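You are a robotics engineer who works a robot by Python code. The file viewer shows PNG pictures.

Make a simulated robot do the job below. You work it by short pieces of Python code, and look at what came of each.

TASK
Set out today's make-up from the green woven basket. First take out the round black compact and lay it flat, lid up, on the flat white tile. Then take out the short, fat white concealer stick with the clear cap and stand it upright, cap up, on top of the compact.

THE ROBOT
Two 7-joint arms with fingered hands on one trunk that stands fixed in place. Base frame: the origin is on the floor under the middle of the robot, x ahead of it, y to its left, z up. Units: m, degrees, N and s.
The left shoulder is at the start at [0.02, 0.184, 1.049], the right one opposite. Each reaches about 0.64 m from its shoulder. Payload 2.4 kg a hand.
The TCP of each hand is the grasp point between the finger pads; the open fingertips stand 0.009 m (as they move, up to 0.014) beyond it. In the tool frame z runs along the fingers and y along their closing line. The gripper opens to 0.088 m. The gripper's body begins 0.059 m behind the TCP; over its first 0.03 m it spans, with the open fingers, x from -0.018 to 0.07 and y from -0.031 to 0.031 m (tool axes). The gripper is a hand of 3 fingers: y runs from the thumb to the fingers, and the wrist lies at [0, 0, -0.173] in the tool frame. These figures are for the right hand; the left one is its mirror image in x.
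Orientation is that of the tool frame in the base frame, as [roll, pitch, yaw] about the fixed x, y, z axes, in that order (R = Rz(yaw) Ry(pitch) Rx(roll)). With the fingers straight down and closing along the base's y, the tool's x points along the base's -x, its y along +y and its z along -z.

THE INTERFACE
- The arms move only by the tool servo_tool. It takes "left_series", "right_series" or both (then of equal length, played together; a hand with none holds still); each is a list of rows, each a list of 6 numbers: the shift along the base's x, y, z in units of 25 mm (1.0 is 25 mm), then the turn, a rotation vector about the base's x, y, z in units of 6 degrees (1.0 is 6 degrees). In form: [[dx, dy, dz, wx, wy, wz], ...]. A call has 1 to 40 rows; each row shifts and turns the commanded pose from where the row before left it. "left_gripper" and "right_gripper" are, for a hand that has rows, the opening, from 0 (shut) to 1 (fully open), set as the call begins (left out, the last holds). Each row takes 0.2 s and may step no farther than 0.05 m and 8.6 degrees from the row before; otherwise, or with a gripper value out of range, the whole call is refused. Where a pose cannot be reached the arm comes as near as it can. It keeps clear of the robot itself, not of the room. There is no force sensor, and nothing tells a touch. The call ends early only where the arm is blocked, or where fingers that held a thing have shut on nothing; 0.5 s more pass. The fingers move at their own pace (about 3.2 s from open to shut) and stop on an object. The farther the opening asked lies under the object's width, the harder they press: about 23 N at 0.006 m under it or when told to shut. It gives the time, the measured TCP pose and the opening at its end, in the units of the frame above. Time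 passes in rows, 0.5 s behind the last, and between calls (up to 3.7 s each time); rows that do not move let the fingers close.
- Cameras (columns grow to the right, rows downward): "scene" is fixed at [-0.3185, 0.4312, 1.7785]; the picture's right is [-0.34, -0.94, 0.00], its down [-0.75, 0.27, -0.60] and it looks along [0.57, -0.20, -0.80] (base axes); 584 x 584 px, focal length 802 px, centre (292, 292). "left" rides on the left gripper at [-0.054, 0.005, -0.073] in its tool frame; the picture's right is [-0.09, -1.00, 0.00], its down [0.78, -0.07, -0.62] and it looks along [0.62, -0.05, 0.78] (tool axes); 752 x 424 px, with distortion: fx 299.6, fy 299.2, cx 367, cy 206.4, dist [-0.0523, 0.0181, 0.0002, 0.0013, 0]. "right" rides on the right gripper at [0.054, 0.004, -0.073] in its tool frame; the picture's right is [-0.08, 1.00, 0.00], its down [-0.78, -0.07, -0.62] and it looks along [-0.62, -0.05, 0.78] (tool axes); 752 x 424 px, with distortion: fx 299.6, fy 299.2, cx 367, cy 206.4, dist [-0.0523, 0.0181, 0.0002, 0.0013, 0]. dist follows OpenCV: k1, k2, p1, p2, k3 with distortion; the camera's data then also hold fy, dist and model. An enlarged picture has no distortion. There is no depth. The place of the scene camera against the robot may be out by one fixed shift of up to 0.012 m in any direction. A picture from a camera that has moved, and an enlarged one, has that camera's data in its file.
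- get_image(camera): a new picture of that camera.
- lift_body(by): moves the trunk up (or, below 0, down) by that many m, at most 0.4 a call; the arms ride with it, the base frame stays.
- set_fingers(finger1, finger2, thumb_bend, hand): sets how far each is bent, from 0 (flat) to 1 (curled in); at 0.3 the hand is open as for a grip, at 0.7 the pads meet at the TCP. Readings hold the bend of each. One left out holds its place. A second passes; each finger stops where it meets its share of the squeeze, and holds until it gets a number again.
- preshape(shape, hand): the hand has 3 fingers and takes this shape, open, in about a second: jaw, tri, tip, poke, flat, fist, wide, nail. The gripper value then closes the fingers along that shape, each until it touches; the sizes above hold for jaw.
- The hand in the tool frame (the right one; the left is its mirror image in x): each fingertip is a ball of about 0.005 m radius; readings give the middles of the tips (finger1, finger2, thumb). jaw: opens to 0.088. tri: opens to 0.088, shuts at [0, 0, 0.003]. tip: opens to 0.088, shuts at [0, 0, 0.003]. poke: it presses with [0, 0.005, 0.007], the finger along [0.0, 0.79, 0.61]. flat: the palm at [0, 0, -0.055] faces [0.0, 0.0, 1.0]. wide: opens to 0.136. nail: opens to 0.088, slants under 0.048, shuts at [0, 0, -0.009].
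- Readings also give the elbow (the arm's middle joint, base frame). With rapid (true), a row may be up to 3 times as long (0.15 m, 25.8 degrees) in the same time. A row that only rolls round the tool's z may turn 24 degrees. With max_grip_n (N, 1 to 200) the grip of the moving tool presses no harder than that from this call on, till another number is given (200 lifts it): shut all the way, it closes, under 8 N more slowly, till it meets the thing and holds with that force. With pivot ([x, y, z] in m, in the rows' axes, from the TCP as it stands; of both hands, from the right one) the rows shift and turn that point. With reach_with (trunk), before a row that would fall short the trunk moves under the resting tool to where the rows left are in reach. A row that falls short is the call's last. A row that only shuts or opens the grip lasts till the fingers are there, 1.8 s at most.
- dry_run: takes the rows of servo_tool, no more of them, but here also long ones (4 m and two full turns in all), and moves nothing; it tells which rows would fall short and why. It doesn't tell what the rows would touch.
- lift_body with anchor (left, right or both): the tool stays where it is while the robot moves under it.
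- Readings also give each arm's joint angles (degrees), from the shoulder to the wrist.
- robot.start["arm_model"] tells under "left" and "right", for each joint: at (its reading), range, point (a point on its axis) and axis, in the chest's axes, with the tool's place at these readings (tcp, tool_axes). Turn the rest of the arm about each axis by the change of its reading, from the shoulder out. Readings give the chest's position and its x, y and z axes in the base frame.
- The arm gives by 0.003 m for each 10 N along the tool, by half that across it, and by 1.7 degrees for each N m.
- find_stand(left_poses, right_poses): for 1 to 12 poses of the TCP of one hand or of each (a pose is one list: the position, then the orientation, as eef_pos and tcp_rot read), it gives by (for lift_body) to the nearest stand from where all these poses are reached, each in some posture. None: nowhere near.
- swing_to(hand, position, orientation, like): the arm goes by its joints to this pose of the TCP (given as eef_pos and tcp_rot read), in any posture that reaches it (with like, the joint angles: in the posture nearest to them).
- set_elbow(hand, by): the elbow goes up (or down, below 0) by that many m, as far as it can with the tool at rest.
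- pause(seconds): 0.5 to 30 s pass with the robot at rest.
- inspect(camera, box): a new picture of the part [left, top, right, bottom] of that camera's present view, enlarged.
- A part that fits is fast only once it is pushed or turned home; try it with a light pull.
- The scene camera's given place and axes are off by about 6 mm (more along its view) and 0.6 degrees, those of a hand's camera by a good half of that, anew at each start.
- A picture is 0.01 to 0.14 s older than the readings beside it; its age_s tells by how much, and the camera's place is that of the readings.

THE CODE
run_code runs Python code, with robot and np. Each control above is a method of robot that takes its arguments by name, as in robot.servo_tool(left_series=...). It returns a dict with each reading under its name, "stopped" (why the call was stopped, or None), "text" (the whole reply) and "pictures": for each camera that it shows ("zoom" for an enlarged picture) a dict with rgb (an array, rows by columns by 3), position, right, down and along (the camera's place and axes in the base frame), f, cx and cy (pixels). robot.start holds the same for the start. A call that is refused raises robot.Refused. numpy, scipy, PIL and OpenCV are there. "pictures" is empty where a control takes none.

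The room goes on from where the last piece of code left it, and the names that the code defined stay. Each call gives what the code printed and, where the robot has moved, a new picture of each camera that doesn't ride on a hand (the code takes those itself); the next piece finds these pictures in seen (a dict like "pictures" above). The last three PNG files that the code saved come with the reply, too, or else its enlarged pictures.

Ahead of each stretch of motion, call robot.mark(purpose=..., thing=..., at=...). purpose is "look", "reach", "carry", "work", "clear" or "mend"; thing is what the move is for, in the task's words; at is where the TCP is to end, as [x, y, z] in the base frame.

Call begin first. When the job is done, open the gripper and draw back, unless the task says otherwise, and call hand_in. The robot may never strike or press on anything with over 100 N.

Request:
begin()

```text
The code runs in /workdir/runs/start0.
time_s: 0.0
left_eef_pos: [0.2467, 0.322, 1.0249]
left_tcp_rot: [-179.9, 0.0, -180.0]
left_width: 0.0879
left_shape: jaw
left_bend: [0.3, 0.3, 0.3]
left_fingertips: [[-0.0081, 0.0484, 0.0027], [0.0078, 0.0492, 0.0029], [0.0, -0.0493, 0.0036]]
left_joint angles: [167.3, -4.7, -39.0, 111.1, 13.0, -62.4, 46.2]
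left_elbow: [0.0917, 0.1799, 1.2788]
right_eef_pos: [0.3272, 0.0075, 0.9724]
right_tcp_rot: [-180.0, 0.1, 179.9]
right_width: 0.0881
right_shape: jaw
right_bend: [0.3, 0.3, 0.3]
right_fingertips: [[0.0073, 0.0497, 0.0043], [-0.0079, 0.0488, 0.004], [0.0002, -0.0504, 0.0029]]
right_joint angles: [139.3, -3.0, 46.3, 85.7, -29.3, -65.1, -37.0]
right_elbow: [0.191, -0.1518, 1.2185]
trunk travel left (down, up): [-0.262, 0.568]
chest position: [-0.0003, 0.0002, 1.0503]
chest axes: [[1.0, 0.0004, -0.0002], [-0.0004, 1.0, -0.0001], [0.0002, 0.0001, 1.0]]
at 0 s; pictures: scene
```

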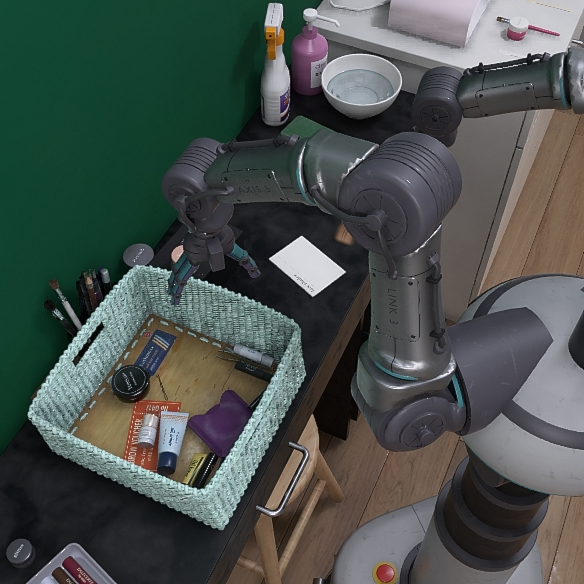

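```python
from PIL import Image
print(robot.start.keys())
print(robot.start['arm_model'])
def save(p,name):
    Image.fromarray(np.asarray(p['rgb']).astype('uint8')).save(name)
S0=robot.start['pictures']['scene']
print({k:v for k,v in S0.items() if k!='rgb'})
r=robot.inspect(camera='scene',box=[20,250,320,550]); Z1=r['pictures']['zoom']; save(Z1,'z1.png')
print({k:v for k,v in Z1.items() if k!='rgb'},Z1['rgb'].shape)
L0=robot.get_image(camera='left')['pictures']['left']; save(L0,'l0.png')
R0=robot.get_image(camera='right')['pictures']['right']; save(R0,'r0.png')
print({k:v for k,v in L0.items() if k!='rgb'})
print({k:v for k,v in R0.items() if k!='rgb'})
```

```text
dict_keys(['stopped', 'text', 'time_s', 'left_eef_pos', 'left_tcp_rot', 'left_width', 'left_shape', 'left_bend', 'left_fingertips', 'left_joint angles', 'left_elbow', 'right_eef_pos', 'right_tcp_rot', 'right_width', 'right_shape', 'right_bend', 'right_fingertips', 'right_joint angles', 'right_elbow', 'trunk travel left (down, up)', 'chest position', 'chest axes', 'pictures', 'arm_model'])
{'left': {'at': [167.27, -4.66, -38.96, 111.07, 13.05, -62.43, 46.18], 'range': [[-66.0, 170.0], [-23.0, 147.0], [-147.0, 147.0], [2.0, 144.0], [-164.0, 164.0], [-115.0, 115.0], [-172.0, 172.0]], 'point': [[0.0198, 0.1231, 0.0002], [0.0198, 0.1842, 0.0002], [0.0355, 0.1784, 0.07], [0.0924, 0.1812, 0.2296], [0.1502, 0.2285, 0.2196], [0.2462, 0.3207, 0.1501], [0.2462, 0.3207, 0.0951]], 'axis': [[0.0, -1.0, -0.0001], [-0.9755, 0.0, 0.2202], [-0.2194, 0.0813, -0.9722], [-0.5994, 0.775, 0.2001], [-0.6395, -0.614, 0.4626], [0.6926, -0.7213, 0.0], [-0.0002, -0.0001, 1.0]], 'slides': [False, False, False, False, False, False, False], 'tcp': [0.2463, 0.3207, -0.023], 'tool_axes': [[-1.0, -0.0004, -0.0002], [-0.0004, 1.0, 0.0001], [0.0002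, 0.0001, -1.0]]}, 'right': {'at': [139.3, -3.03, 46.34, 85.67, -29.35, -65.09, -37.01], 'range': [[-66.0, 170.0], [-23.0, 147.0], [-147.0, 147.0], [2.0, 144.0], [-164.0, 164.0], [-115.0, 115.0], [-172.0, 172.0]], 'point': [[0.0198, -0.1233, 0.0002], [0.0198, -0.1844, 0.0002], [0.0665, -0.1806, 0.0546], [0.1886, -0.1529, 0.1688], [0.2432, -0.1017, 0.1598], [0.3252, 0.007, 0.0967], [0.3253, 0.0071, 0.0417]], 'axis': [[0.0, -1.0, -0.0001], [0.7582, 0.0001, -0.652], [0.6511, 0.0528, 0.7572], [-0.5723, 0.6894, 0.4441], [0.5462, 0.7244, -0.4205], [0.7986, -0.6018, 0.0007], [0.001, 0.0002, -1.0]], 'slides': [False, False, False, False, False, False, False], 'tcp': [0.3254, 0.0071, -0.0764], 'tool_axes': [[-1.0, -0.0002, -0.001], [-0.0002, 1.0, 0.0002], [0.001, 0.0002, -1.0]]}}
{'position': array([-0.3185,  0.4312,  1.7785]), 'right': array([-0.3379, -0.9412,  0.    ]), 'down': array([-0.752 ,  0.27  , -0.6013]), 'along': array([ 0.566 , -0.2032, -0.799 ]), 'f': 802.3, 'cx': 292.0, 'cy': 292.0, 'age_s': 0.06}
{'position': array([-0.3185,  0.4312,  1.7785]), 'right': array([-0.3379, -0.9412,  0.    ]), 'down': array([-0.752 ,  0.27  , -0.6013]), 'along': array([ 0.566 , -0.2032, -0.799 ]), 'f': 1561.7, 'cx': 529.5, 'cy': 81.8, 'age_s': 0.06} (584, 584, 3)
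{'position': array([0.3004, 0.3241, 1.099 ]), 'right': array([ 8.490e-02, -9.964e-01, -3.000e-04]), 'down': array([-0.7811, -0.0667,  0.6209]), 'along': array([-0.6187, -0.0525, -0.7839]), 'f': 299.6, 'cx': 367.0, 'cy': 206.4, 'fy': 299.2, 'dist': array([-0.0523,  0.0181,  0.0002,  0.0013,  0.    ]), 'model': 'radial', 'age_s': 0.055}
{'position': array([0.273 , 0.0126, 1.0447]), 'right': array([8.390e-02, 9.965e-01, 2.000e-04]), 'down': array([ 0.7799, -0.0658,  0.6225]), 'along': array([ 0.6203, -0.0522, -0.7826]), 'f': 299.6, 'cx': 367.0, 'cy': 206.4, 'fy': 299.2, 'dist': array([-0.0523,  0.0181,  0.0002,  0.0013,  0.    ]), 'model': 'radial', 'age_s': 0.035}
at 0 s; pictures: z1.png, l0.png, r0.png
```

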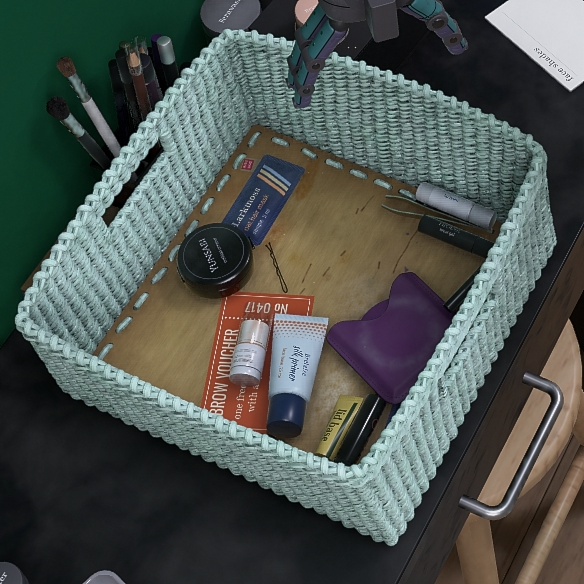

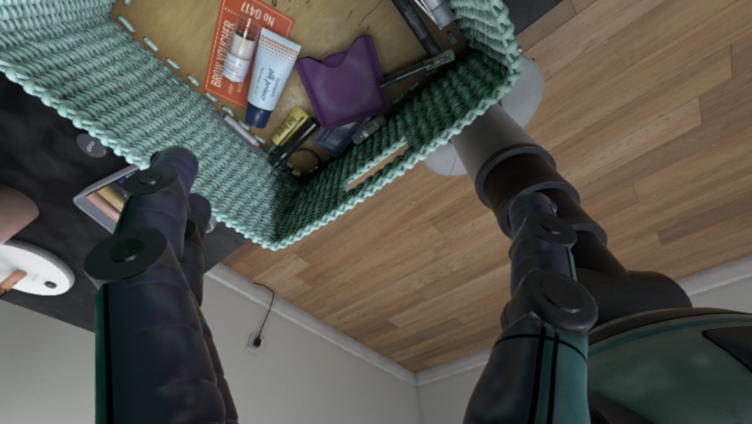

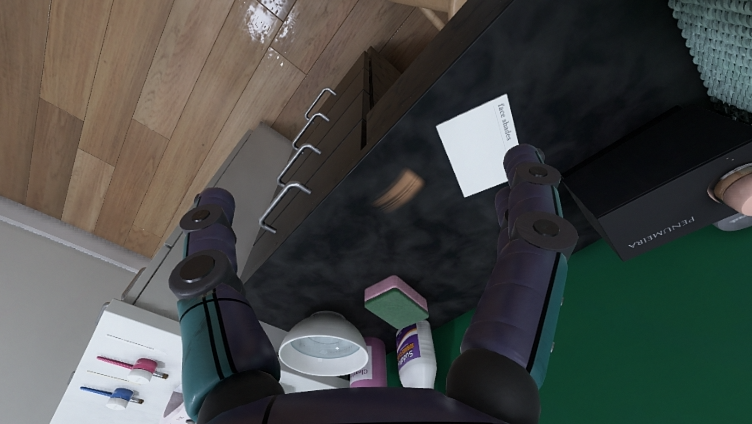

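```python
def zoom(cam,box,name):
    p=robot.inspect(camera=cam,box=box)['pictures']['zoom']; save(p,name); return p
Zs1=zoom('scene',[100,350,220,470],'a.png')
Zs2=zoom('scene',[250,210,370,330],'b.png')
Zl1=zoom('left',[180,0,340,140],'c.png')
for p in (Zs1,Zs2,Zl1): print({k:v for k,v in p.items() if k!='rgb'},p['rgb'].shape)
```

```text
{'position': array([-0.3185,  0.4312,  1.7785]), 'right': array([-0.3379, -0.9412,  0.    ]), 'down': array([-0.752 ,  0.27  , -0.6013]), 'along': array([ 0.566 , -0.2032, -0.799 ]), 'f': 3904.3, 'cx': 934.4, 'cy': -282.3, 'age_s': 0.06} (584, 584, 3)
{'position': array([-0.3185,  0.4312,  1.7785]), 'right': array([-0.3379, -0.9412,  0.    ]), 'down': array([-0.752 ,  0.27  , -0.6013]), 'along': array([ 0.566 , -0.2032, -0.799 ]), 'f': 3904.3, 'cx': 204.4, 'cy': 399.1, 'age_s': 0.06} (584, 584, 3)
{'position': array([0.3004, 0.3241, 1.099 ]), 'right': array([ 8.490e-02, -9.964e-01, -3.000e-04]), 'down': array([-0.7811, -0.0667,  0.6209]), 'along': array([-0.6187, -0.0525, -0.7839]), 'f': 853.9, 'cx': 691.2, 'cy': 610.7, 'age_s': 0.055} (421, 752, 3)
at 0 s; pictures: a.png, b.png, c.png
```

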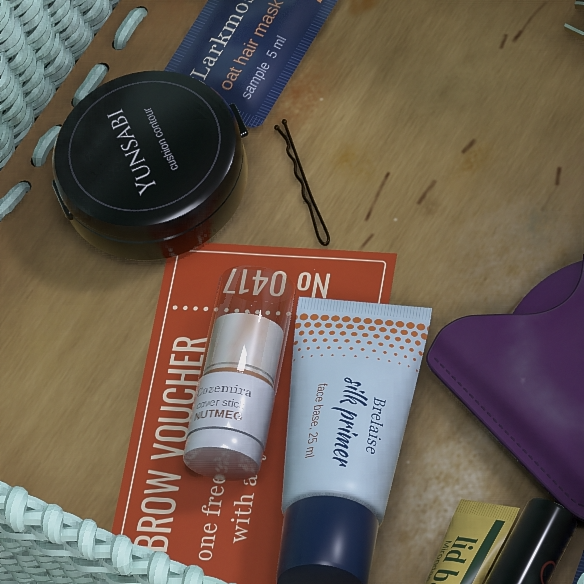

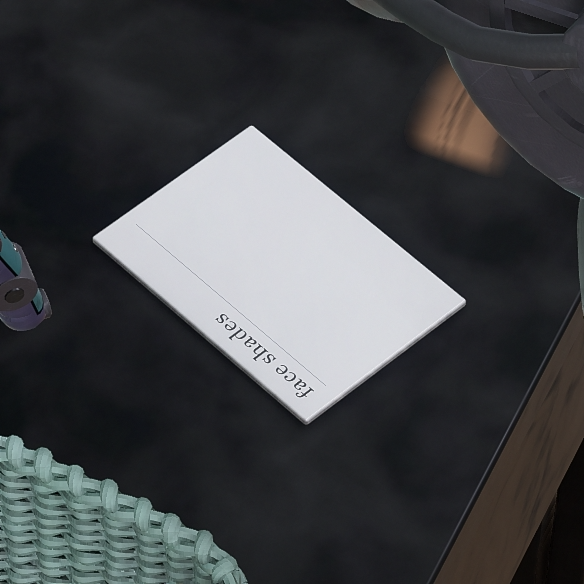

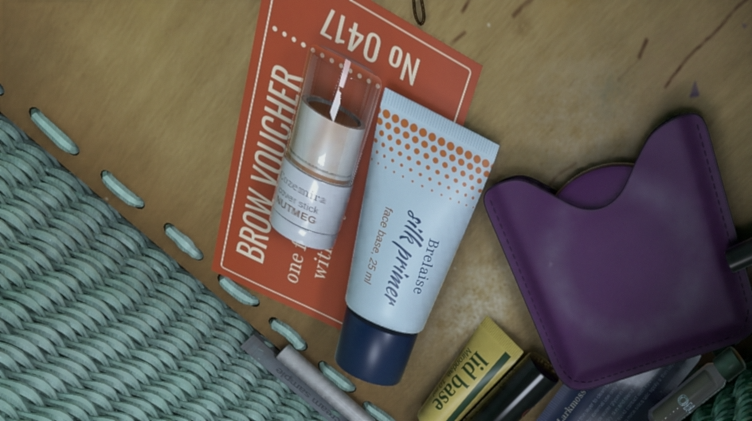

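```python
import cv2
def ray(p,u,v):
    if 'dist' in p:
        K=np.array([[p['f'],0,p['cx']],[0,p['fy'],p['cy']],[0,0,1]])
        x,y=cv2.undistortPoints(np.array([[[u,v]]],float),K,np.array(p['dist'],float))[0,0]
    else:
        x=(u-p['cx'])/p['f']; y=(v-p['cy'])/p['f']
    d=np.array(p['along'])+x*np.array(p['right'])+y*np.array(p['down'])
    return np.array(p['position']),d/np.linalg.norm(d)
def tri(*obs):
    A=np.zeros((3,3));b=np.zeros(3);rs=[]
    for p,u,v in obs:
        o,d=ray(p,u,v);M=np.eye(3)-np.outer(d,d);A+=M;b+=M@o;rs.append((o,M))
    X=np.linalg.solve(A,b)
    return X.round(4),[round(float(np.linalg.norm(M@(X-o))),4) for o,M in rs]
def onz(p,u,v,z):
    o,d=ray(p,u,v);return o+d*(z-o[2])/d[2]
def proj(p,X):
    X=np.atleast_2d(X)-np.array(p['position'])
    c=np.stack([X@np.array(p['right']),X@np.array(p['down']),X@np.array(p['along'])],1)
    if 'dist' in p:
        K=np.array([[p['f'],0,p['cx']],[0,p['fy'],p['cy']],[0,0,1]])
        return cv2.projectPoints(c,np.zeros(3),np.zeros(3),K,np.array(p['dist'],float))[0][:,0]
    return np.stack([p['cx']+p['f']*c[:,0]/c[:,2],p['cy']+p['f']*c[:,1]/c[:,2]],1)
print('voucher corner',tri((Zs1,397,254),(Zl1,482,65)))
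print('crimp L',tri((Zs1,299,297),(Zl1,385,88)))
print('crimp R',tri((Zs1,432,307),(Zl1,499,145)))
print('pin',tri((Zs1,326,245),(Zl1,421,24)))
Zr1=zoom('right',[420,80,560,210],'a.png')
Zl2=zoom('left',[210,10,290,100],'b.png')
Zs3=zoom('scene',[115,395,185,465],'c.png')
```

```text
voucher corner (array([0.2618, 0.3891, 0.7735]), [0.0004, 0.0004])
crimp L (array([0.2538, 0.4194, 0.7801]), [0.0006, 0.0006])
crimp R (array([0.2397, 0.3843, 0.7768]), [0.0004, 0.0004])
pin (array([0.2714, 0.4077, 0.7738]), [0.0007, 0.0007])
at 0 s; pictures: a.png, b.png, c.png
```

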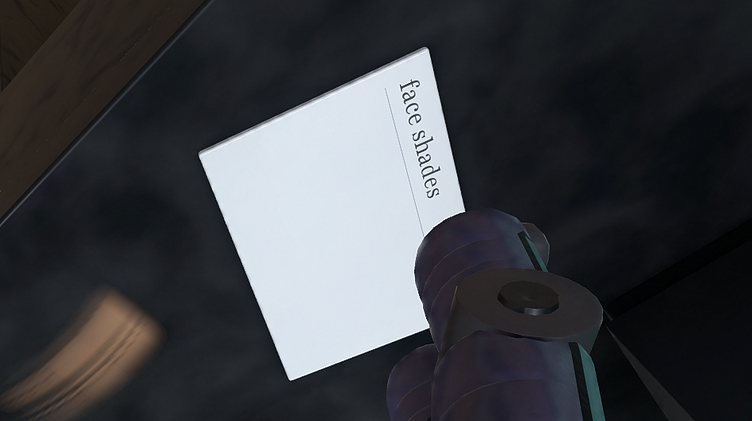

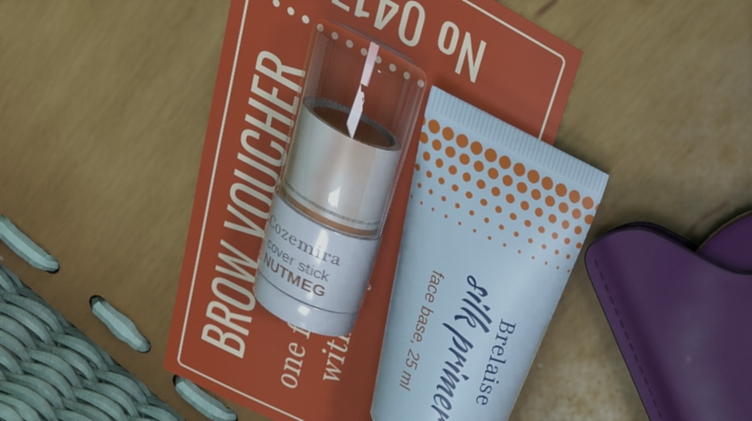

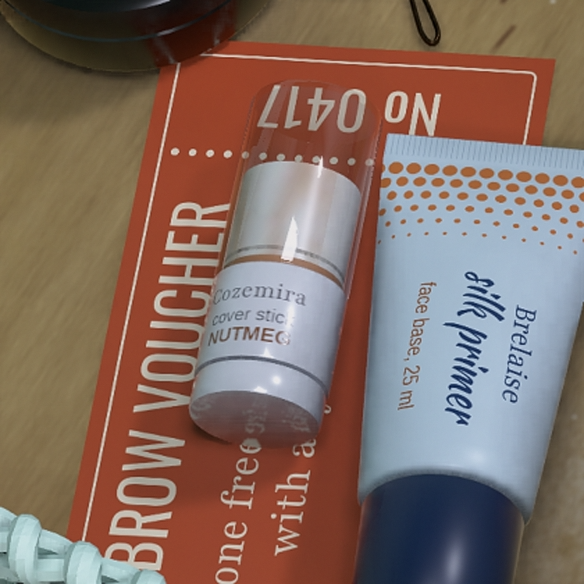

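```python
print('tile',tri((Zs2,307,420),(Zr1,427,48)),tri((Zs2,466,300),(Zr1,200,154)),tri((Zs2,251,126),(Zr1,290,380)))
for z in (0.770,0.775):
    cs=np.array([onz(Zs2,u,v,z) for u,v in [(307,420),(466,300),(251,126),(93,238)]]);print(cs.round(4),cs.mean(0))
print('rim',tri((Z1,355,475),(L0,276,246)),tri((Z1,541,150),(L0,519,70)))
for z in (0.89,0.90):
    print(np.array([onz(Z1,u,v,z) for u,v in [(355,475),(541,150),(228,34),(20,322)]]).round(3))
print('floor',np.array([onz(Z1,u,v,0.773) for u,v in [(255,123),(95,355),(415,187)]]).round(3))
print('conc N',tri((Zs3,213,330),(Zl2,267,263)),'Coz a',tri((Zs3,300,297),(Zl2,335,260)))
for z in (0.785,):
  print('stick sil scene',np.array([onz(Zs3,u,v,z) for u,v in [(188,405),(325,420),(255,100),(380,120),(220,265),(346,290)]]).round(4))
  print('stick sil left',np.array([onz(Zl2,u,v,z) for u,v in [(254,292),(351,328),(315,25),(428,75),(278,200),(383,235)]]).round(4))
Zs4=zoom('scene',[100,352,162,414],'a.png')
Zs5=zoom('scene',[90,180,290,380],'b.png')
```

```text
tile (array([0.3806, 0.1412, 0.7559]), [0.0053, 0.0053]) (array([0.4077, 0.0744, 0.7582]), [0.0053, 0.0053]) (array([0.5089, 0.1152, 0.7507]), [0.0056, 0.0056])
[[0.3768 0.1465 0.77  ]
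 [0.4052 0.0798 0.77  ]
 [0.5003 0.1203 0.77  ]
 [0.4718 0.187  0.77  ]] [0.4385395  0.13338535 0.77      ]
[[0.3734 0.1479 0.775 ]
 [0.4017 0.0815 0.775 ]
 [0.4963 0.1219 0.775 ]
 [0.4679 0.1882 0.775 ]] [0.4347862  0.13486187 0.775     ]
rim (array([0.071 , 0.4009, 0.8839]), [0.0021, 0.0021]) (array([0.2577, 0.2158, 0.8824]), [0.0, 0.0])
[[0.069 0.403 0.89 ]
 [0.253 0.218 0.89 ]
 [0.426 0.397 0.89 ]
 [0.24  0.576 0.89 ]]
[[0.065 0.403 0.9  ]
 [0.246 0.22  0.9  ]
 [0.418 0.398 0.9  ]
 [0.234 0.574 0.9  ]]
floor [[0.429 0.393 0.773]
 [0.269 0.549 0.773]
 [0.328 0.292 0.773]]
conc N (array([0.2201, 0.4549, 0.7943]), [0.0009, 0.0009]) Coz a (array([0.2217, 0.4404, 0.7936]), [0.0006, 0.0006])
stick sil scene [[0.2139 0.4628 0.785 ]
 [0.2037 0.4425 0.785 ]
 [0.265  0.4394 0.785 ]
 [0.2542 0.4206 0.785 ]
 [0.2369 0.452  0.785 ]
 [0.2254 0.4336 0.785 ]]
stick sil left [[0.211  0.4622 0.785 ]
 [0.205  0.442  0.785 ]
 [0.2629 0.4391 0.785 ]
 [0.2562 0.4179 0.785 ]
 [0.2303 0.453  0.785 ]
 [0.2252 0.4317 0.785 ]]
at 0 s; pictures: a.png, b.png
```

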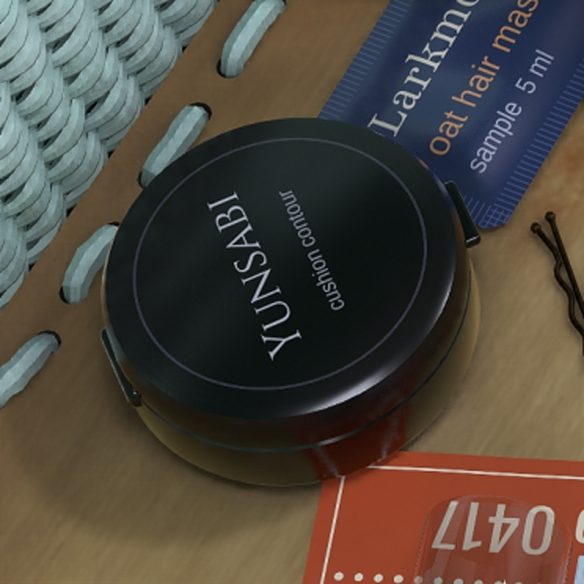

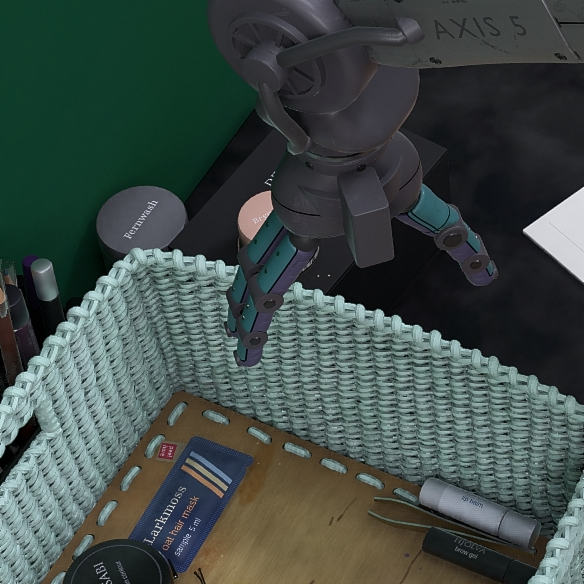

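```python
from scipy.spatial.transform import Rotation as Rot
from PIL import ImageDraw
def pose(r,h='left'):
    return np.array(r[h+'_eef_pos']),Rot.from_euler('xyz',r[h+'_tcp_rot'],degrees=True).as_matrix()
def tips(r,h='left'):
    p,R=pose(r,h);return p+np.array(r[h+'_fingertips'])@R.T
def overlay(p,pts,name,rad=None,col=(255,0,0)):
    im=Image.fromarray(np.asarray(p['rgb']).astype('uint8'));d=ImageDraw.Draw(im)
    for X,(u,v) in zip(np.atleast_2d(pts),proj(p,pts)):
        d.ellipse([u-1,v-1,u+1,v+1],fill=col)
        if rad:
            rr=rad*p['f']/((X-p['position'])@p['along']);d.ellipse([u-rr,v-rr,u+rr,v+rr],outline=col)
    im.save(name)
st=robot.start
Zs6=robot.inspect(camera='scene',box=[160,205,270,315])['pictures']['zoom']
overlay(Zs6,tips(st),'a.png',0.005)
overlay(L0,tips(st),'b.png',0.005)
overlay(R0,tips(st,'right'),'c.png',0.005)
```

```text
at 0 s; pictures: a.png, b.png, c.png
```

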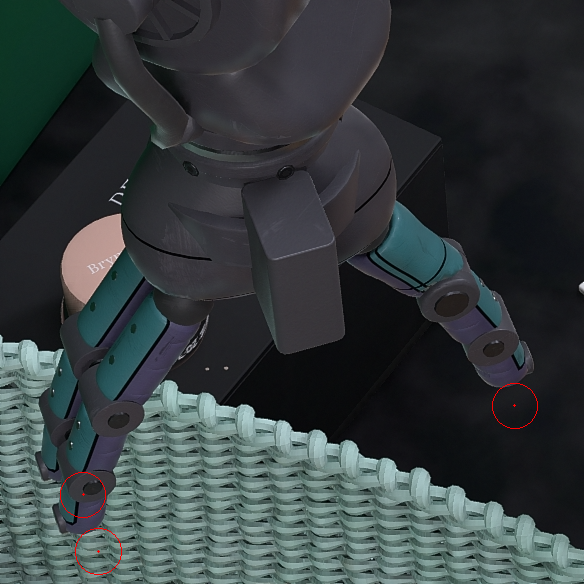

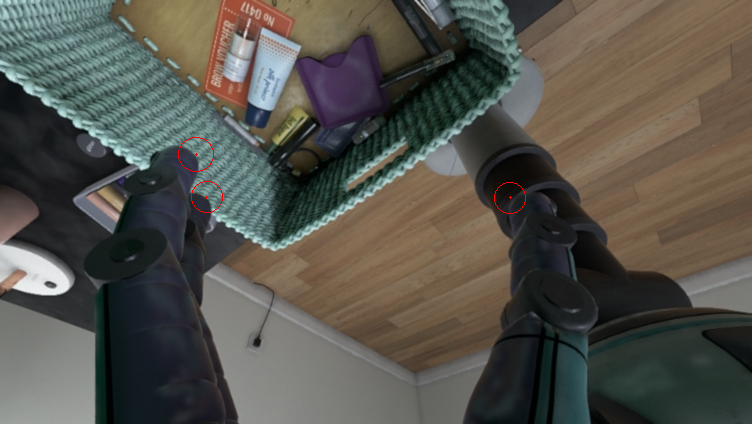

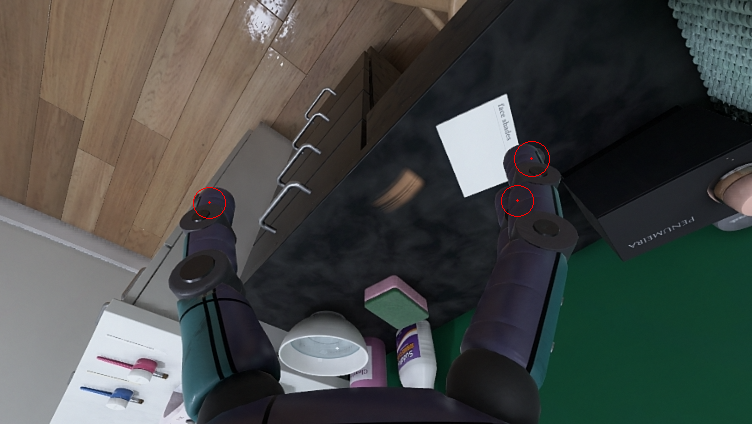

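```python
def up(p,box,s=5):
    im=Image.fromarray(np.asarray(p['rgb']).astype('uint8')).crop(box);im=im.resize((im.width*s,im.height*s),Image.BICUBIC)
    a=(np.asarray(im)/255.)**0.6*255
    return Image.fromarray(a.astype('uint8'))
def bright(p,g=0.6):
    q=dict(p);q['rgb']=((np.asarray(p['rgb'])/255.)**g*255).astype('uint8');return q
Za=robot.inspect(camera='left',box=[90,130,290,243])['pictures']['zoom']
Zb=robot.inspect(camera='left',box=[440,160,640,273])['pictures']['zoom']
Zc=robot.inspect(camera='right',box=[430,130,630,243])['pictures']['zoom']
Zd=robot.inspect(camera='right',box=[110,160,310,273])['pictures']['zoom']
ims=[]
for p,h in ((Za,'left'),(Zb,'left'),(Zc,'right'),(Zd,'right')):
    overlay(bright(p),tips(st,h),'t.png',0.005);ims.append(np.asarray(Image.open('t.png')))
import os;os.remove('t.png')
Image.fromarray(np.vstack(ims[:2])).save('a.png');Image.fromarray(np.vstack(ims[2:])).save('b.png')
print([i.shape for i in ims])
```

```text
[(421, 752, 3), (421, 752, 3), (421, 752, 3), (421, 752, 3)]
at 0 s; pictures: a.png, b.png
```

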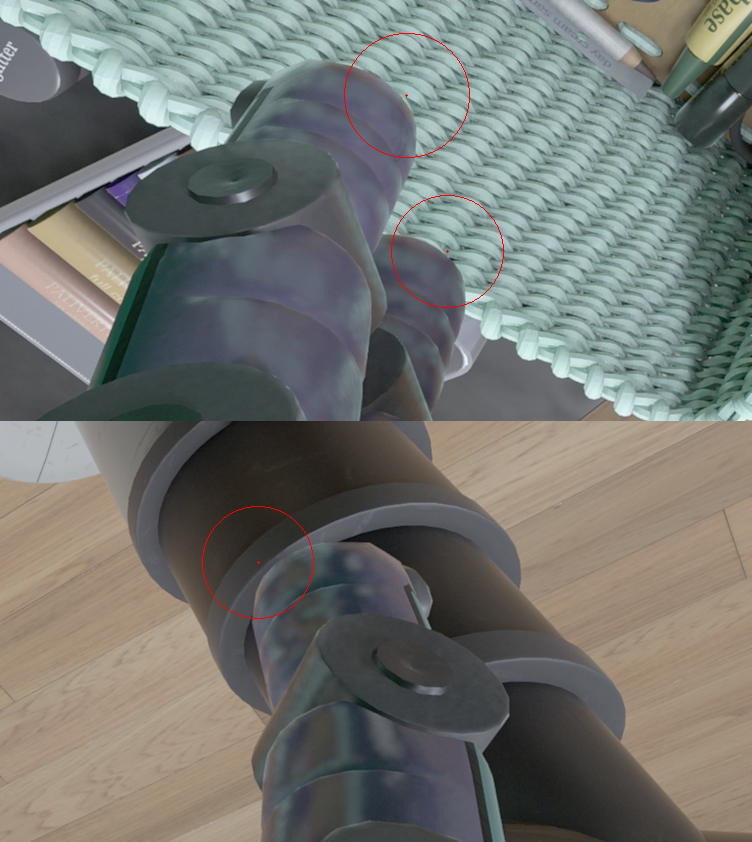

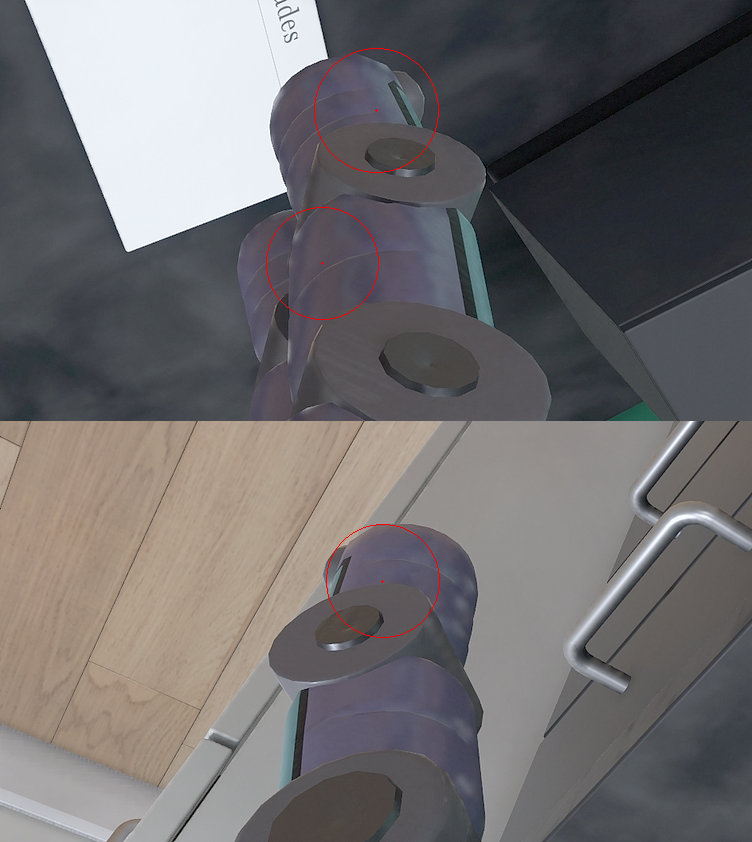

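```python
from scipy.optimize import least_squares
CAL={'scene':np.zeros(6),'left':np.zeros(6),'right':np.zeros(6)}
def cor(p,cam,c=None):
    c=CAL[cam] if c is None else c
    Rc=np.stack([p['right'],p['down'],p['along']],1)
    U,_,Vt=np.linalg.svd(Rc);Rc=U@Vt
    q=dict(p);q['position']=np.array(p['position'])+Rc@c[:3]
    Rn=Rc@Rot.from_rotvec(c[3:]).as_matrix();q['right'],q['down'],q['along']=Rn.T
    return q
tl=tips(st);tr=tips(st,'right')
KN=[(Za,'left',347,132,tl[0],.001),(Za,'left',404,297,tl[1],.001),(Zb,'left',316,184,tl[2],.001),
    (Zc,'right',331,116,tr[0],.001),(Zc,'right',292,265,tr[1],.001),(Zd,'right',423,158,tr[2],.001),
    (Zs6,'scene',84,510,tl[1],.0015),(Zs6,'scene',503,364,tl[2],.0015)]
PT={'vc':[(Zs1,'scene',397,254),(Zl1,'left',482,65)],
    'crL':[(Zs1,'scene',299,297),(Zl1,'left',385,88)],
    'crR':[(Zs1,'scene',432,307),(Zl1,'left',499,145)],
    'pin':[(Zs1,'scene',326,245),(Zl1,'left',421,24)],
    'N':[(Zs3,'scene',213,330),(Zl2,'left',267,263)],
    't1':[(Zs2,'scene',307,420),(Zr1,'right',427,48)],
    't2':[(Zs2,'scene',466,300),(Zr1,'right',200,154)],
    't3':[(Zs2,'scene',251,126),(Zr1,'right',290,380)]}
SAMEZ=[('t1','t2'),('t1','t3')]
def bundle():
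    names=list(PT);X0=np.array([tri(*[(cor(p,c),u,v) for p,c,u,v in PT[n]])[0] for n in names])
    cams=['scene','left','right']
    sig={'scene':np.array([.008,.008,.012,.008,.008,.008]),'left':np.array([.003,.003,.006,.005,.005,.005])};sig['right']=sig['left']
    def f(x):
        C={c:x[6*i:6*i+6] for i,c in enumerate(cams)};X=dict(zip(names,x[18:].reshape(-1,3)));res=[]
        for c in cams:res+=list(C[c]/sig[c])
        def e(p,c,u,v,P,s):
            q=cor(p,c,C[c]);o,d=ray(q,u,v);w=(P-o)-d*((P-o)@d);return [w@q['right']/s,w@q['down']/s,w@q['along']/s]
        for p,c,u,v,P,s in KN:res+=e(p,c,u,v,P,s)
        for n in names:
            for p,c,u,v in PT[n]:res+=e(p,c,u,v,X[n],.0008)
        for a,b in SAMEZ:res.append((X[a][2]-X[b][2])/.0003)
        return np.array(res)
    s=least_squares(f,np.concatenate([CAL[c] for c in cams]+[X0.ravel()]),x_scale=0.005)
    sd=np.sqrt(np.diag(np.linalg.inv(s.jac.T@s.jac)))
    for i,c in enumerate(cams):CAL[c]=s.x[6*i:6*i+6];print(c,(CAL[c][:3]*1000).round(1),np.degrees(CAL[c][3:]).round(2))
    X=dict(zip(names,s.x[18:].reshape(-1,3)))
    for n,q in zip(names,sd[18:].reshape(-1,3)):print(n,X[n].round(4),(q*1000).round(1))
    print('cost',s.cost);return X
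XP=bundle()
```

```text
scene [ 1.7  5.9 -5. ] [-0.21  0.09  0.14]
left [-0.6 -3.7  7.9] [0.01 0.04 0.11]
right [-0.1  0.3 -6.2] [0.02 0.04 0.02]
vc [0.2589 0.3899 0.7574] [1.5 1.4 3.9]
crL [0.2507 0.4207 0.7647] [1.5 1.6 3.8]
crR [0.2364 0.385  0.761 ] [1.4 1.4 3.7]
pin [0.2687 0.4087 0.7579] [1.5 1.5 4. ]
N [0.2165 0.4567 0.7797] [1.4 1.7 3.4]
t1 [0.3751 0.1425 0.752 ] [1.9 1.3 3.2]
t2 [0.4038 0.0747 0.752 ] [2.1 1.3 3.2]
t3 [0.5007 0.1156 0.752 ] [2.6 1.4 3.2]
cost 3.759729106423895
at 0 s; pictures: none, as the robot has not moved
```

```python
def circ(c,r,z,n=72):
    a=np.linspace(0,2*np.pi,n,endpoint=False);return np.stack([c[0]+r*np.cos(a),c[1]+r*np.sin(a),np.full(n,z)],1)
def fitc(P):
    P=np.array(P)[:,:2];s=least_squares(lambda x:np.linalg.norm(P-x[:2],axis=1)-x[2],[*P.mean(0),.02]);return s.x.round(4),np.abs(s.fun).max().round(4)
q=cor(Zs4,'scene')
ring=[(134,283),(310,138),(427,245),(260,390),(170,195),(390,170),(385,335),(165,355)]
for z in (0.777,0.780,0.783):print('ring',z,fitc([onz(q,u,v,z) for u,v in ring]))
seam=[(145,410),(200,442),(270,451),(350,437),(420,390),(465,320)]
for z in (0.767,0.770):print('seam',z,fitc([onz(q,u,v,z) for u,v in seam]))
bot=[(150,425),(210,470),(290,486),(370,466),(440,405),(478,330)]
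for z in (0.758,0.761):print('bot',z,fitc([onz(q,u,v,z) for u,v in bot]))
print('hinge/clasp',[onz(q,u,v,0.77).round(4) for u,v in [(104,330),(135,405),(452,182),(478,240)]])
q1=cor(Z1,'scene');l0=cor(L0,'left')
print('rim',tri((q1,355,475),(l0,276,246)),tri((q1,541,150),(l0,519,70)))
print(np.array([onz(q1,u,v,0.872) for u,v in [(355,475),(541,150),(228,34),(20,322)]]).round(3))
print('floor',np.array([onz(q1,u,v,0.757) for u,v in [(255,123),(95,355),(415,187)]]).round(3))
r0=cor(R0,'right');q6=cor(Zs6,'scene')
print('box top corner',tri((q6,442,141),(r0,624,261)),tri((q6,442,141),(r0,598,220)))
print('box bottom',onz(r0,562,177,.749),onz(r0,676,106,.749))
save(bright(robot.inspect(camera='right',box=[532,70,752,290])['pictures']['zoom']),'a.png')
Zs7=robot.inspect(camera='scene',box=[110,150,370,410])['pictures']['zoom'];save(bright(Zs7),'b.png')
```

```text
ring 0.777 (array([0.3084, 0.4512, 0.0222]), np.float64(0.0005))
ring 0.78 (array([0.3065, 0.4511, 0.0221]), np.float64(0.0005))
ring 0.783 (array([0.3046, 0.4511, 0.022 ]), np.float64(0.0005))
seam 0.767 (array([0.3096, 0.4514, 0.0285]), np.float64(0.0003))
seam 0.77 (array([0.3077, 0.4513, 0.0284]), np.float64(0.0003))
bot 0.758 (array([0.3074, 0.4512, 0.0271]), np.float64(0.0006))
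bot 0.761 (array([0.3055, 0.4511, 0.027 ]), np.float64(0.0006))
hinge/clasp [array([0.3103, 0.4793, 0.77  ]), array([0.2958, 0.4777, 0.77  ]), array([0.3178, 0.4229, 0.77  ]), array([0.3063, 0.4217, 0.77  ])]
rim (array([0.0651, 0.402 , 0.8714]), [0.0017, 0.0017]) (array([0.2544, 0.2131, 0.8679]), [0.0003, 0.0003])
[[0.065 0.404 0.872]
 [0.252 0.214 0.872]
 [0.428 0.397 0.872]
 [0.24  0.579 0.872]]
floor [[0.428 0.393 0.757]
 [0.267 0.551 0.757]
 [0.326 0.291 0.757]]
box top corner (array([0.4694, 0.2241, 0.8679]), [0.0191, 0.0191]) (array([0.476 , 0.2229, 0.8328]), [0.001, 0.001])
box bottom [0.48212827 0.2318315  0.749     ] [0.40137359 0.32437945 0.749     ]
at 0 s; pictures: a.png, b.png
```

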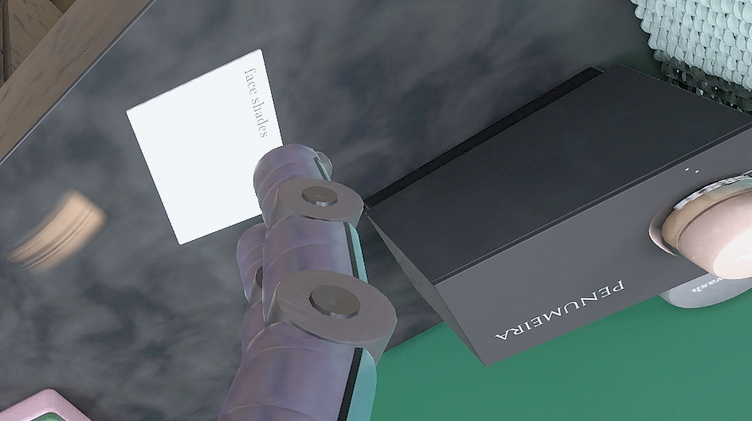

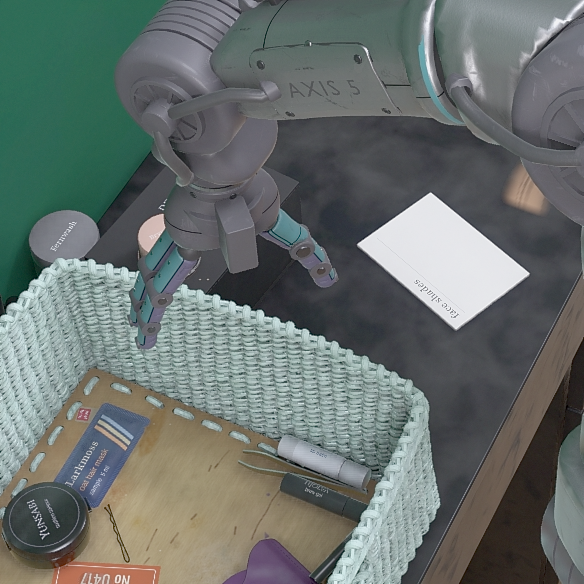

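```python
p0,Rl0=pose(st)
def totool_y0(q,u,v,y=0):
    o,d=ray(q,u,v);o=Rl0.T@(o-p0);d=Rl0.T@d;return (o+d*(y-o[1])/d[1]).round(4)
for uv in [(300,236),(313,346),(272,178)]:print(uv,totool_y0(q6,*uv))
Zs8=robot.inspect(camera='scene',box=[130,130,310,310])['pictures']['zoom'];q8=cor(bright(Zs8),'scene')
def lines(q,segs,name,im=None):
    im=im or Image.fromarray(np.asarray(q['rgb']).astype('uint8'));d=ImageDraw.Draw(im)
    for P,col in segs:
        uv=proj(q,P);d.line([tuple(x) for x in uv],fill=col,width=1)
    im.save(name)
def rect(x0,x1,y0,y1,z):return np.array([[x0,y0,z],[x1,y0,z],[x1,y1,z],[x0,y1,z],[x0,y0,z]])
T=lambda P:p0+np.array(P)@Rl0.T
lines(q8,[(T(rect(-.07,.018,-.031,.031,-.059)),'red'),(T(rect(-.07,.018,-.031,.031,-.089)),'yellow'),(T([[0,0,0],[0,0,-.173]]),'cyan')],'a.png')
save(q8,'b.png')
```

```text
(300, 236) [ 0.0346  0.     -0.1012]
(313, 346) [ 0.0343  0.     -0.0655]
(272, 178) [ 0.0133  0.     -0.0956]
at 0 s; pictures: a.png, b.png
```

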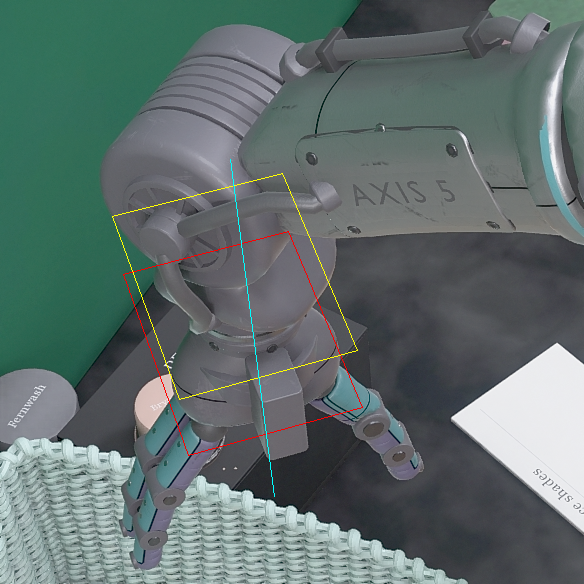

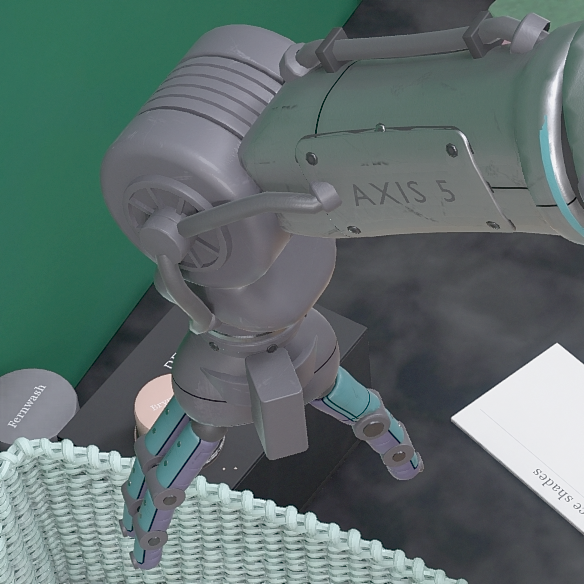

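```python
from scipy.spatial.transform import Slerp
from scipy.interpolate import PchipInterpolator
RD=np.diag([-1.,1,-1])
def ori(yaw,lean=0):
    # yaw about base z from the start attitude; lean>0 puts the wrist toward the camera side (-x tool)
    return Rot.from_euler('z',yaw,degrees=True).as_matrix()@Rot.from_euler('y',lean,degrees=True).as_matrix()@RD
def rows_from(Ps,Rs):
    return [list((Ps[i+1]-Ps[i])/0.025)+list(np.degrees(Rot.from_matrix(Rs[i+1]@Rs[i].T).as_rotvec())/6) for i in range(len(Ps)-1)]
def ease(n):
    t=np.linspace(0,1,n+1);v=np.minimum(1,np.minimum(t[1:]-.5/n,1-t[1:]+.5/n)/0.25);v=np.sin(v*np.pi/2)
    return np.concatenate([[0],np.cumsum(v)/v.sum()])
def bez(C,m=400):
    from math import comb
    C=np.array(C,float);k=len(C)-1;t=np.linspace(0,1,m)[:,None]
    return sum(comb(k,i)*t**i*(1-t)**(k-i)*C[i] for i in range(k+1))
def path(C,R0,R1,n,rs=(0,1),dense=None):
    B=bez(C) if dense is None else dense
    s=np.concatenate([[0],np.cumsum(np.linalg.norm(np.diff(B,axis=0),axis=1))]);s/=s[-1];e=ease(n)
    Ps=np.stack([np.interp(e,s,B[:,i]) for i in range(3)],1)
    w=np.clip((e-rs[0])/(rs[1]-rs[0]),0,1)
    Rs=Slerp([0,1],Rot.from_matrix([R0,R1]))(w).as_matrix()
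    return Ps,Rs
def lim(rows):
    a=np.array(rows);return round(np.linalg.norm(a[:,:3],axis=1).max()*25,1),round(np.linalg.norm(a[:,3:],axis=1).max()*6,1)
def show(r):
    for k in ('stopped','time_s','left_eef_pos','left_tcp_rot','left_width','left_bend','left_fingertips','left_joint angles','left_elbow','chest position'):print(k,r.get(k))
CC=np.array([0.308,0.451,0.773]);Rg=ori(-125,7)
print(Rg.round(3))
H=CC-0.075*Rg[:,2]
Ps,Rs=path([p0,p0+[0.03,0.08,-0.01],H-0.09*Rg[:,2],H],Rl0,Rg,24,rs=(0,0.8))
rows=rows_from(Ps,Rs);print(H,lim(rows))
n=np.array([.696,.718,0])
body=np.array([[x,y,z] for x in(-.07,.018) for y in(-.031,.031) for z in(-.059,-.089)]+[[.035,0,-.065],[.035,0,-.1]]+[[x,y,.012] for x in(-.018,.018) for y in(-.056,.056)])
for P,R in list(zip(Ps,Rs))[::2]+[(CC,Rg)]:
    W=P+body@R.T;W=W[W[:,2]<0.885];print(P.round(3),None if not len(W) else round(0.578-(W@n).max(),3))
print(robot.dry_run(left_series=rows+rows_from([H,CC],[Rg,Rg]))['text'])
```

```text
[[ 0.569  0.819  0.07 ]
 [ 0.813 -0.574  0.1  ]
 [ 0.122  0.    -0.993]]
[0.3027574  0.44351279 0.84744096] (np.float64(12.3), np.float64(8.0))
[0.247 0.322 1.025] None
[0.249 0.328 1.024] None
[0.255 0.343 1.02 ] None
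[0.263 0.364 1.012] None
[0.271 0.383 0.998] None
[0.279 0.399 0.981] None
[0.285 0.412 0.962] None
[0.29  0.422 0.94 ] None
[0.295 0.43  0.917] None
[0.298 0.436 0.894] 0.029
[0.301 0.441 0.871] 0.024
[0.302 0.443 0.854] 0.022
[0.303 0.444 0.847] 0.021
[0.308 0.451 0.773] 0.012
every row is in reach
left fingertips at the last pose, as now bent (base frame): [[0.344, 0.416, 0.77], [0.353, 0.429, 0.772], [0.267, 0.479, 0.771]]
at 0 s; pictures: scene
```

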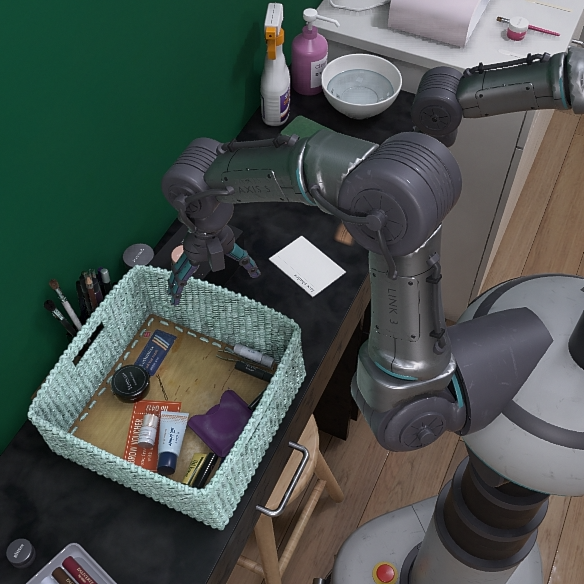

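```python
Rg=ori(-125,6);H=CC-0.07*Rg[:,2]
Ps,Rs=path([p0,p0+[0.03,0.08,-0.01],H-0.09*Rg[:,2],H],Rl0,Rg,24,rs=(0,0.8))
rows=rows_from(Ps,Rs)
robot.mark(purpose='reach',thing='round black compact',at=[float(x) for x in CC])
r1=robot.servo_tool(left_series=rows,left_gripper=0.88);show(r1);print(H,r1['pictures'].keys())
L1=robot.get_image(camera='left')['pictures']['left']
q=cor(bright(L1,.7),'left')
lines(q,[(circ(CC,.0222,.778),'red'),(circ(CC,.0285,.769),'yellow')],'a.png')
Zs9=robot.inspect(camera='scene',box=[60,280,220,440])['pictures']['zoom']
overlay(cor(bright(Zs9,.7),'scene'),tips(r1),'b.png',.005)
```

```text
stopped None
time_s 5.2
left_eef_pos [0.3031, 0.443, 0.8427]
left_tcp_rot [179.9, -6.0, 55.1]
left_width 0.0761
left_bend [0.35, 0.35, 0.36]
left_fingertips [[-0.0084, 0.0442, 0.0039], [0.0081, 0.044, 0.0039], [-0.0004, -0.0446, 0.0038]]
left_joint angles [139.7, 40.5, -21.0, 88.1, -25.5, -35.1, -58.2]
left_elbow [0.1521, 0.3484, 1.1686]
chest position [-0.0003, 0.0003, 1.0505]
[0.30380315 0.44500627 0.84261653] dict_keys([])
at 5 s; pictures: scene, a.png, b.png
```

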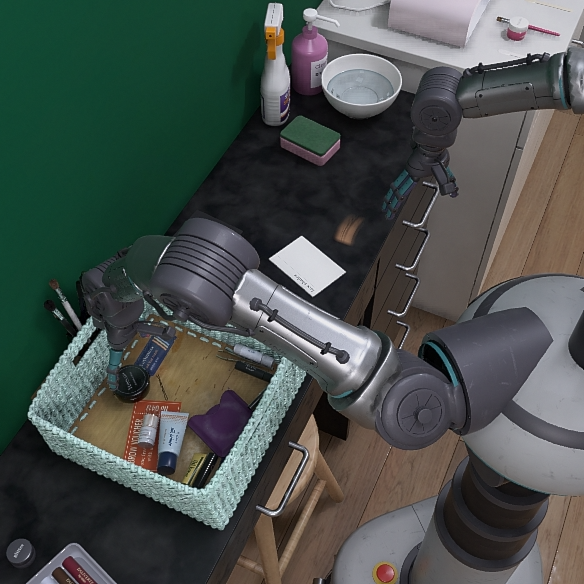

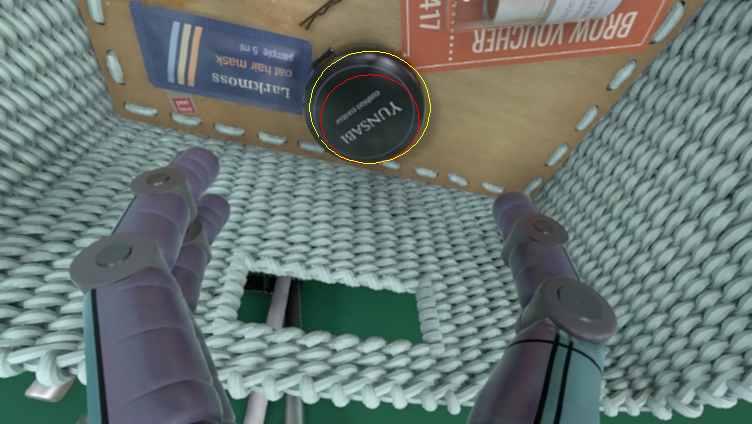

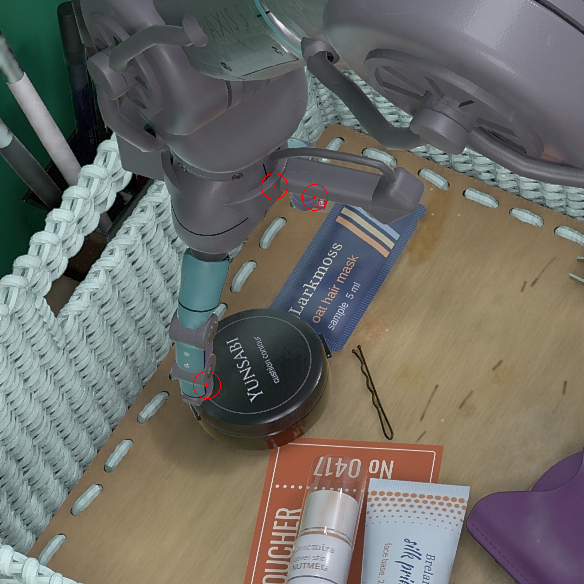

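```python
Zl3=robot.inspect(camera='left',box=[270,40,490,164])['pictures']['zoom'];save(bright(Zl3,.7),'a.png')
Zl4=robot.inspect(camera='left',box=[390,0,700,120])['pictures']['zoom'];save(bright(Zl4,.8),'b.png')
Zs10=robot.inspect(camera='scene',box=[98,335,188,425])['pictures']['zoom'];save(bright(Zs10,.7),'c.png')
```

```text
at 5 s; pictures: a.png, b.png, c.png
```

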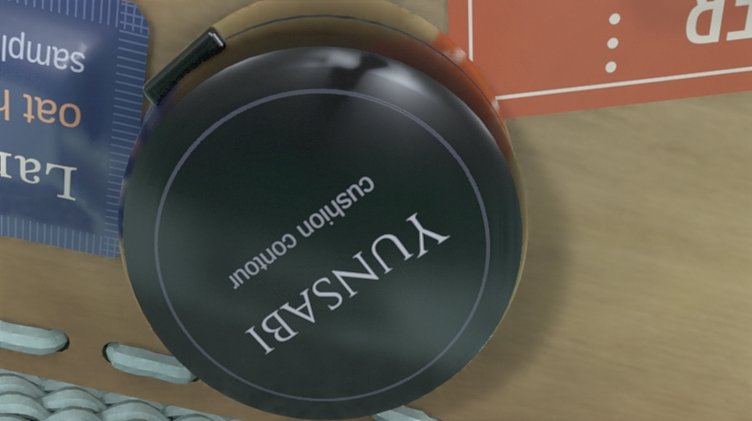

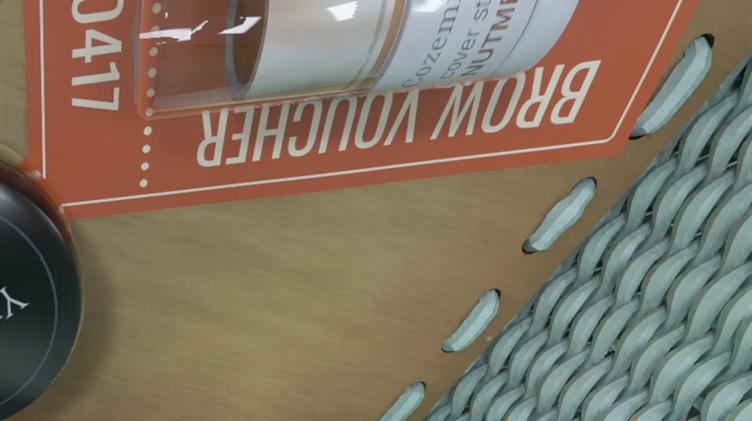

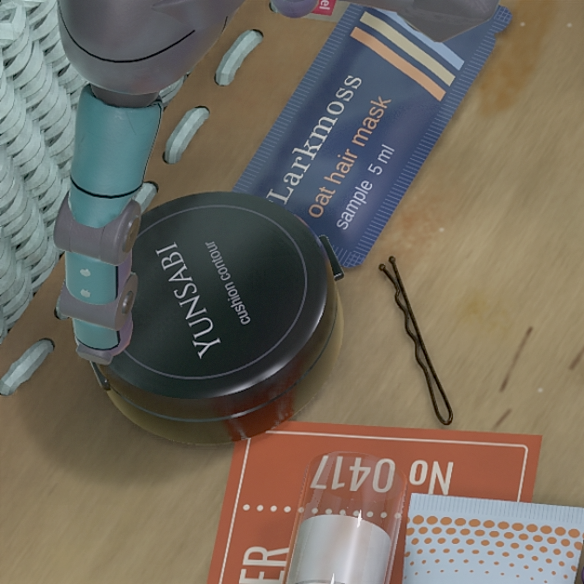

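```python
t1=tips(r1)
KN+=[(Zs10,'scene',106,335,t1[2],.0015),(Zs9,'scene',306,195,t1[0],.0015)]
PT.update({'dot1':[(Zl4,'left',144,183),(Zs3,'scene',174,152),(Zl1,'left',276,32)],
 'vbl':[(Zl4,'left',607,142),(Zl2,'left',178,364)],
 'vbo':[(Zl4,'left',617,156),(Zl2,'left',165,369)],
 'I':[(Zl3,'left',259,341),(Zs4,'scene',222,201)],
 'Y':[(Zl3,'left',412,218),(Zs4,'scene',297,335)]})
SAMEZ+=[('dot1','vbl'),('dot1','vbo'),('dot1','vc'),('I','Y')]
XP=bundle()
ql=cor(Zl3,'left');qs=cor(Zs4,'scene')
ringl=[(156,240),(322,91),(489,250),(325,401),(205,130),(440,135),(440,360),(200,352)]
for z in (0.775,0.778,0.781):print(z,fitc([onz(ql,u,v,z) for u,v in ringl]),fitc([onz(qs,u,v,z) for u,v in ring]))
overlay(cor(bright(L1,.7),'left'),t1,'a.png',.005)
```

```text
scene [-2.7  5.9  2.3] [-0.19  0.36 -0.1 ]
left [-0.4 -3.4  7.9] [0.08 0.36 0.57]
right [-0.1  0.3 -6.2] [ 0.05  0.03 -0.01]
vc [0.2594 0.3868 0.7567] [0.8 0.8 1.7]
crL [0.2513 0.4176 0.7637] [0.8 0.9 2.1]
crR [0.2369 0.382  0.7605] [0.8 0.8 2.1]
pin [0.2692 0.4056 0.7568] [0.9 0.9 2.2]
N [0.2172 0.4536 0.7788] [0.9 1.  2. ]
t1 [0.374  0.1415 0.7542] [1.8 1.2 2.9]
t2 [0.4027 0.0741 0.7542] [2.  1.2 2.9]
t3 [0.4987 0.1148 0.7542] [2.5 1.4 2.9]
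dot1 [0.2638 0.4522 0.7567] [0.7 0.9 1.7]
vbl [0.1867 0.4888 0.7567] [1.2 1.3 1.8]
vbo [0.1851 0.4924 0.7567] [1.2 1.4 1.8]
I [0.3219 0.4538 0.7765] [1.3 1.1 2.4]
Y [0.2946 0.4484 0.7765] [1.1 1.  2.4]
cost 9.132097379177708
0.775 (array([0.3084, 0.4488, 0.0231]), np.float64(0.0003)) (array([0.3091, 0.448 , 0.022 ]), np.float64(0.0005))
0.778 (array([0.3076, 0.4474, 0.0225]), np.float64(0.0003)) (array([0.3072, 0.448 , 0.022 ]), np.float64(0.0005))
0.781 (array([0.3068, 0.4461, 0.022 ]), np.float64(0.0003)) (array([0.3053, 0.4479, 0.0219]), np.float64(0.0005))
at 5 s; pictures: a.png
```

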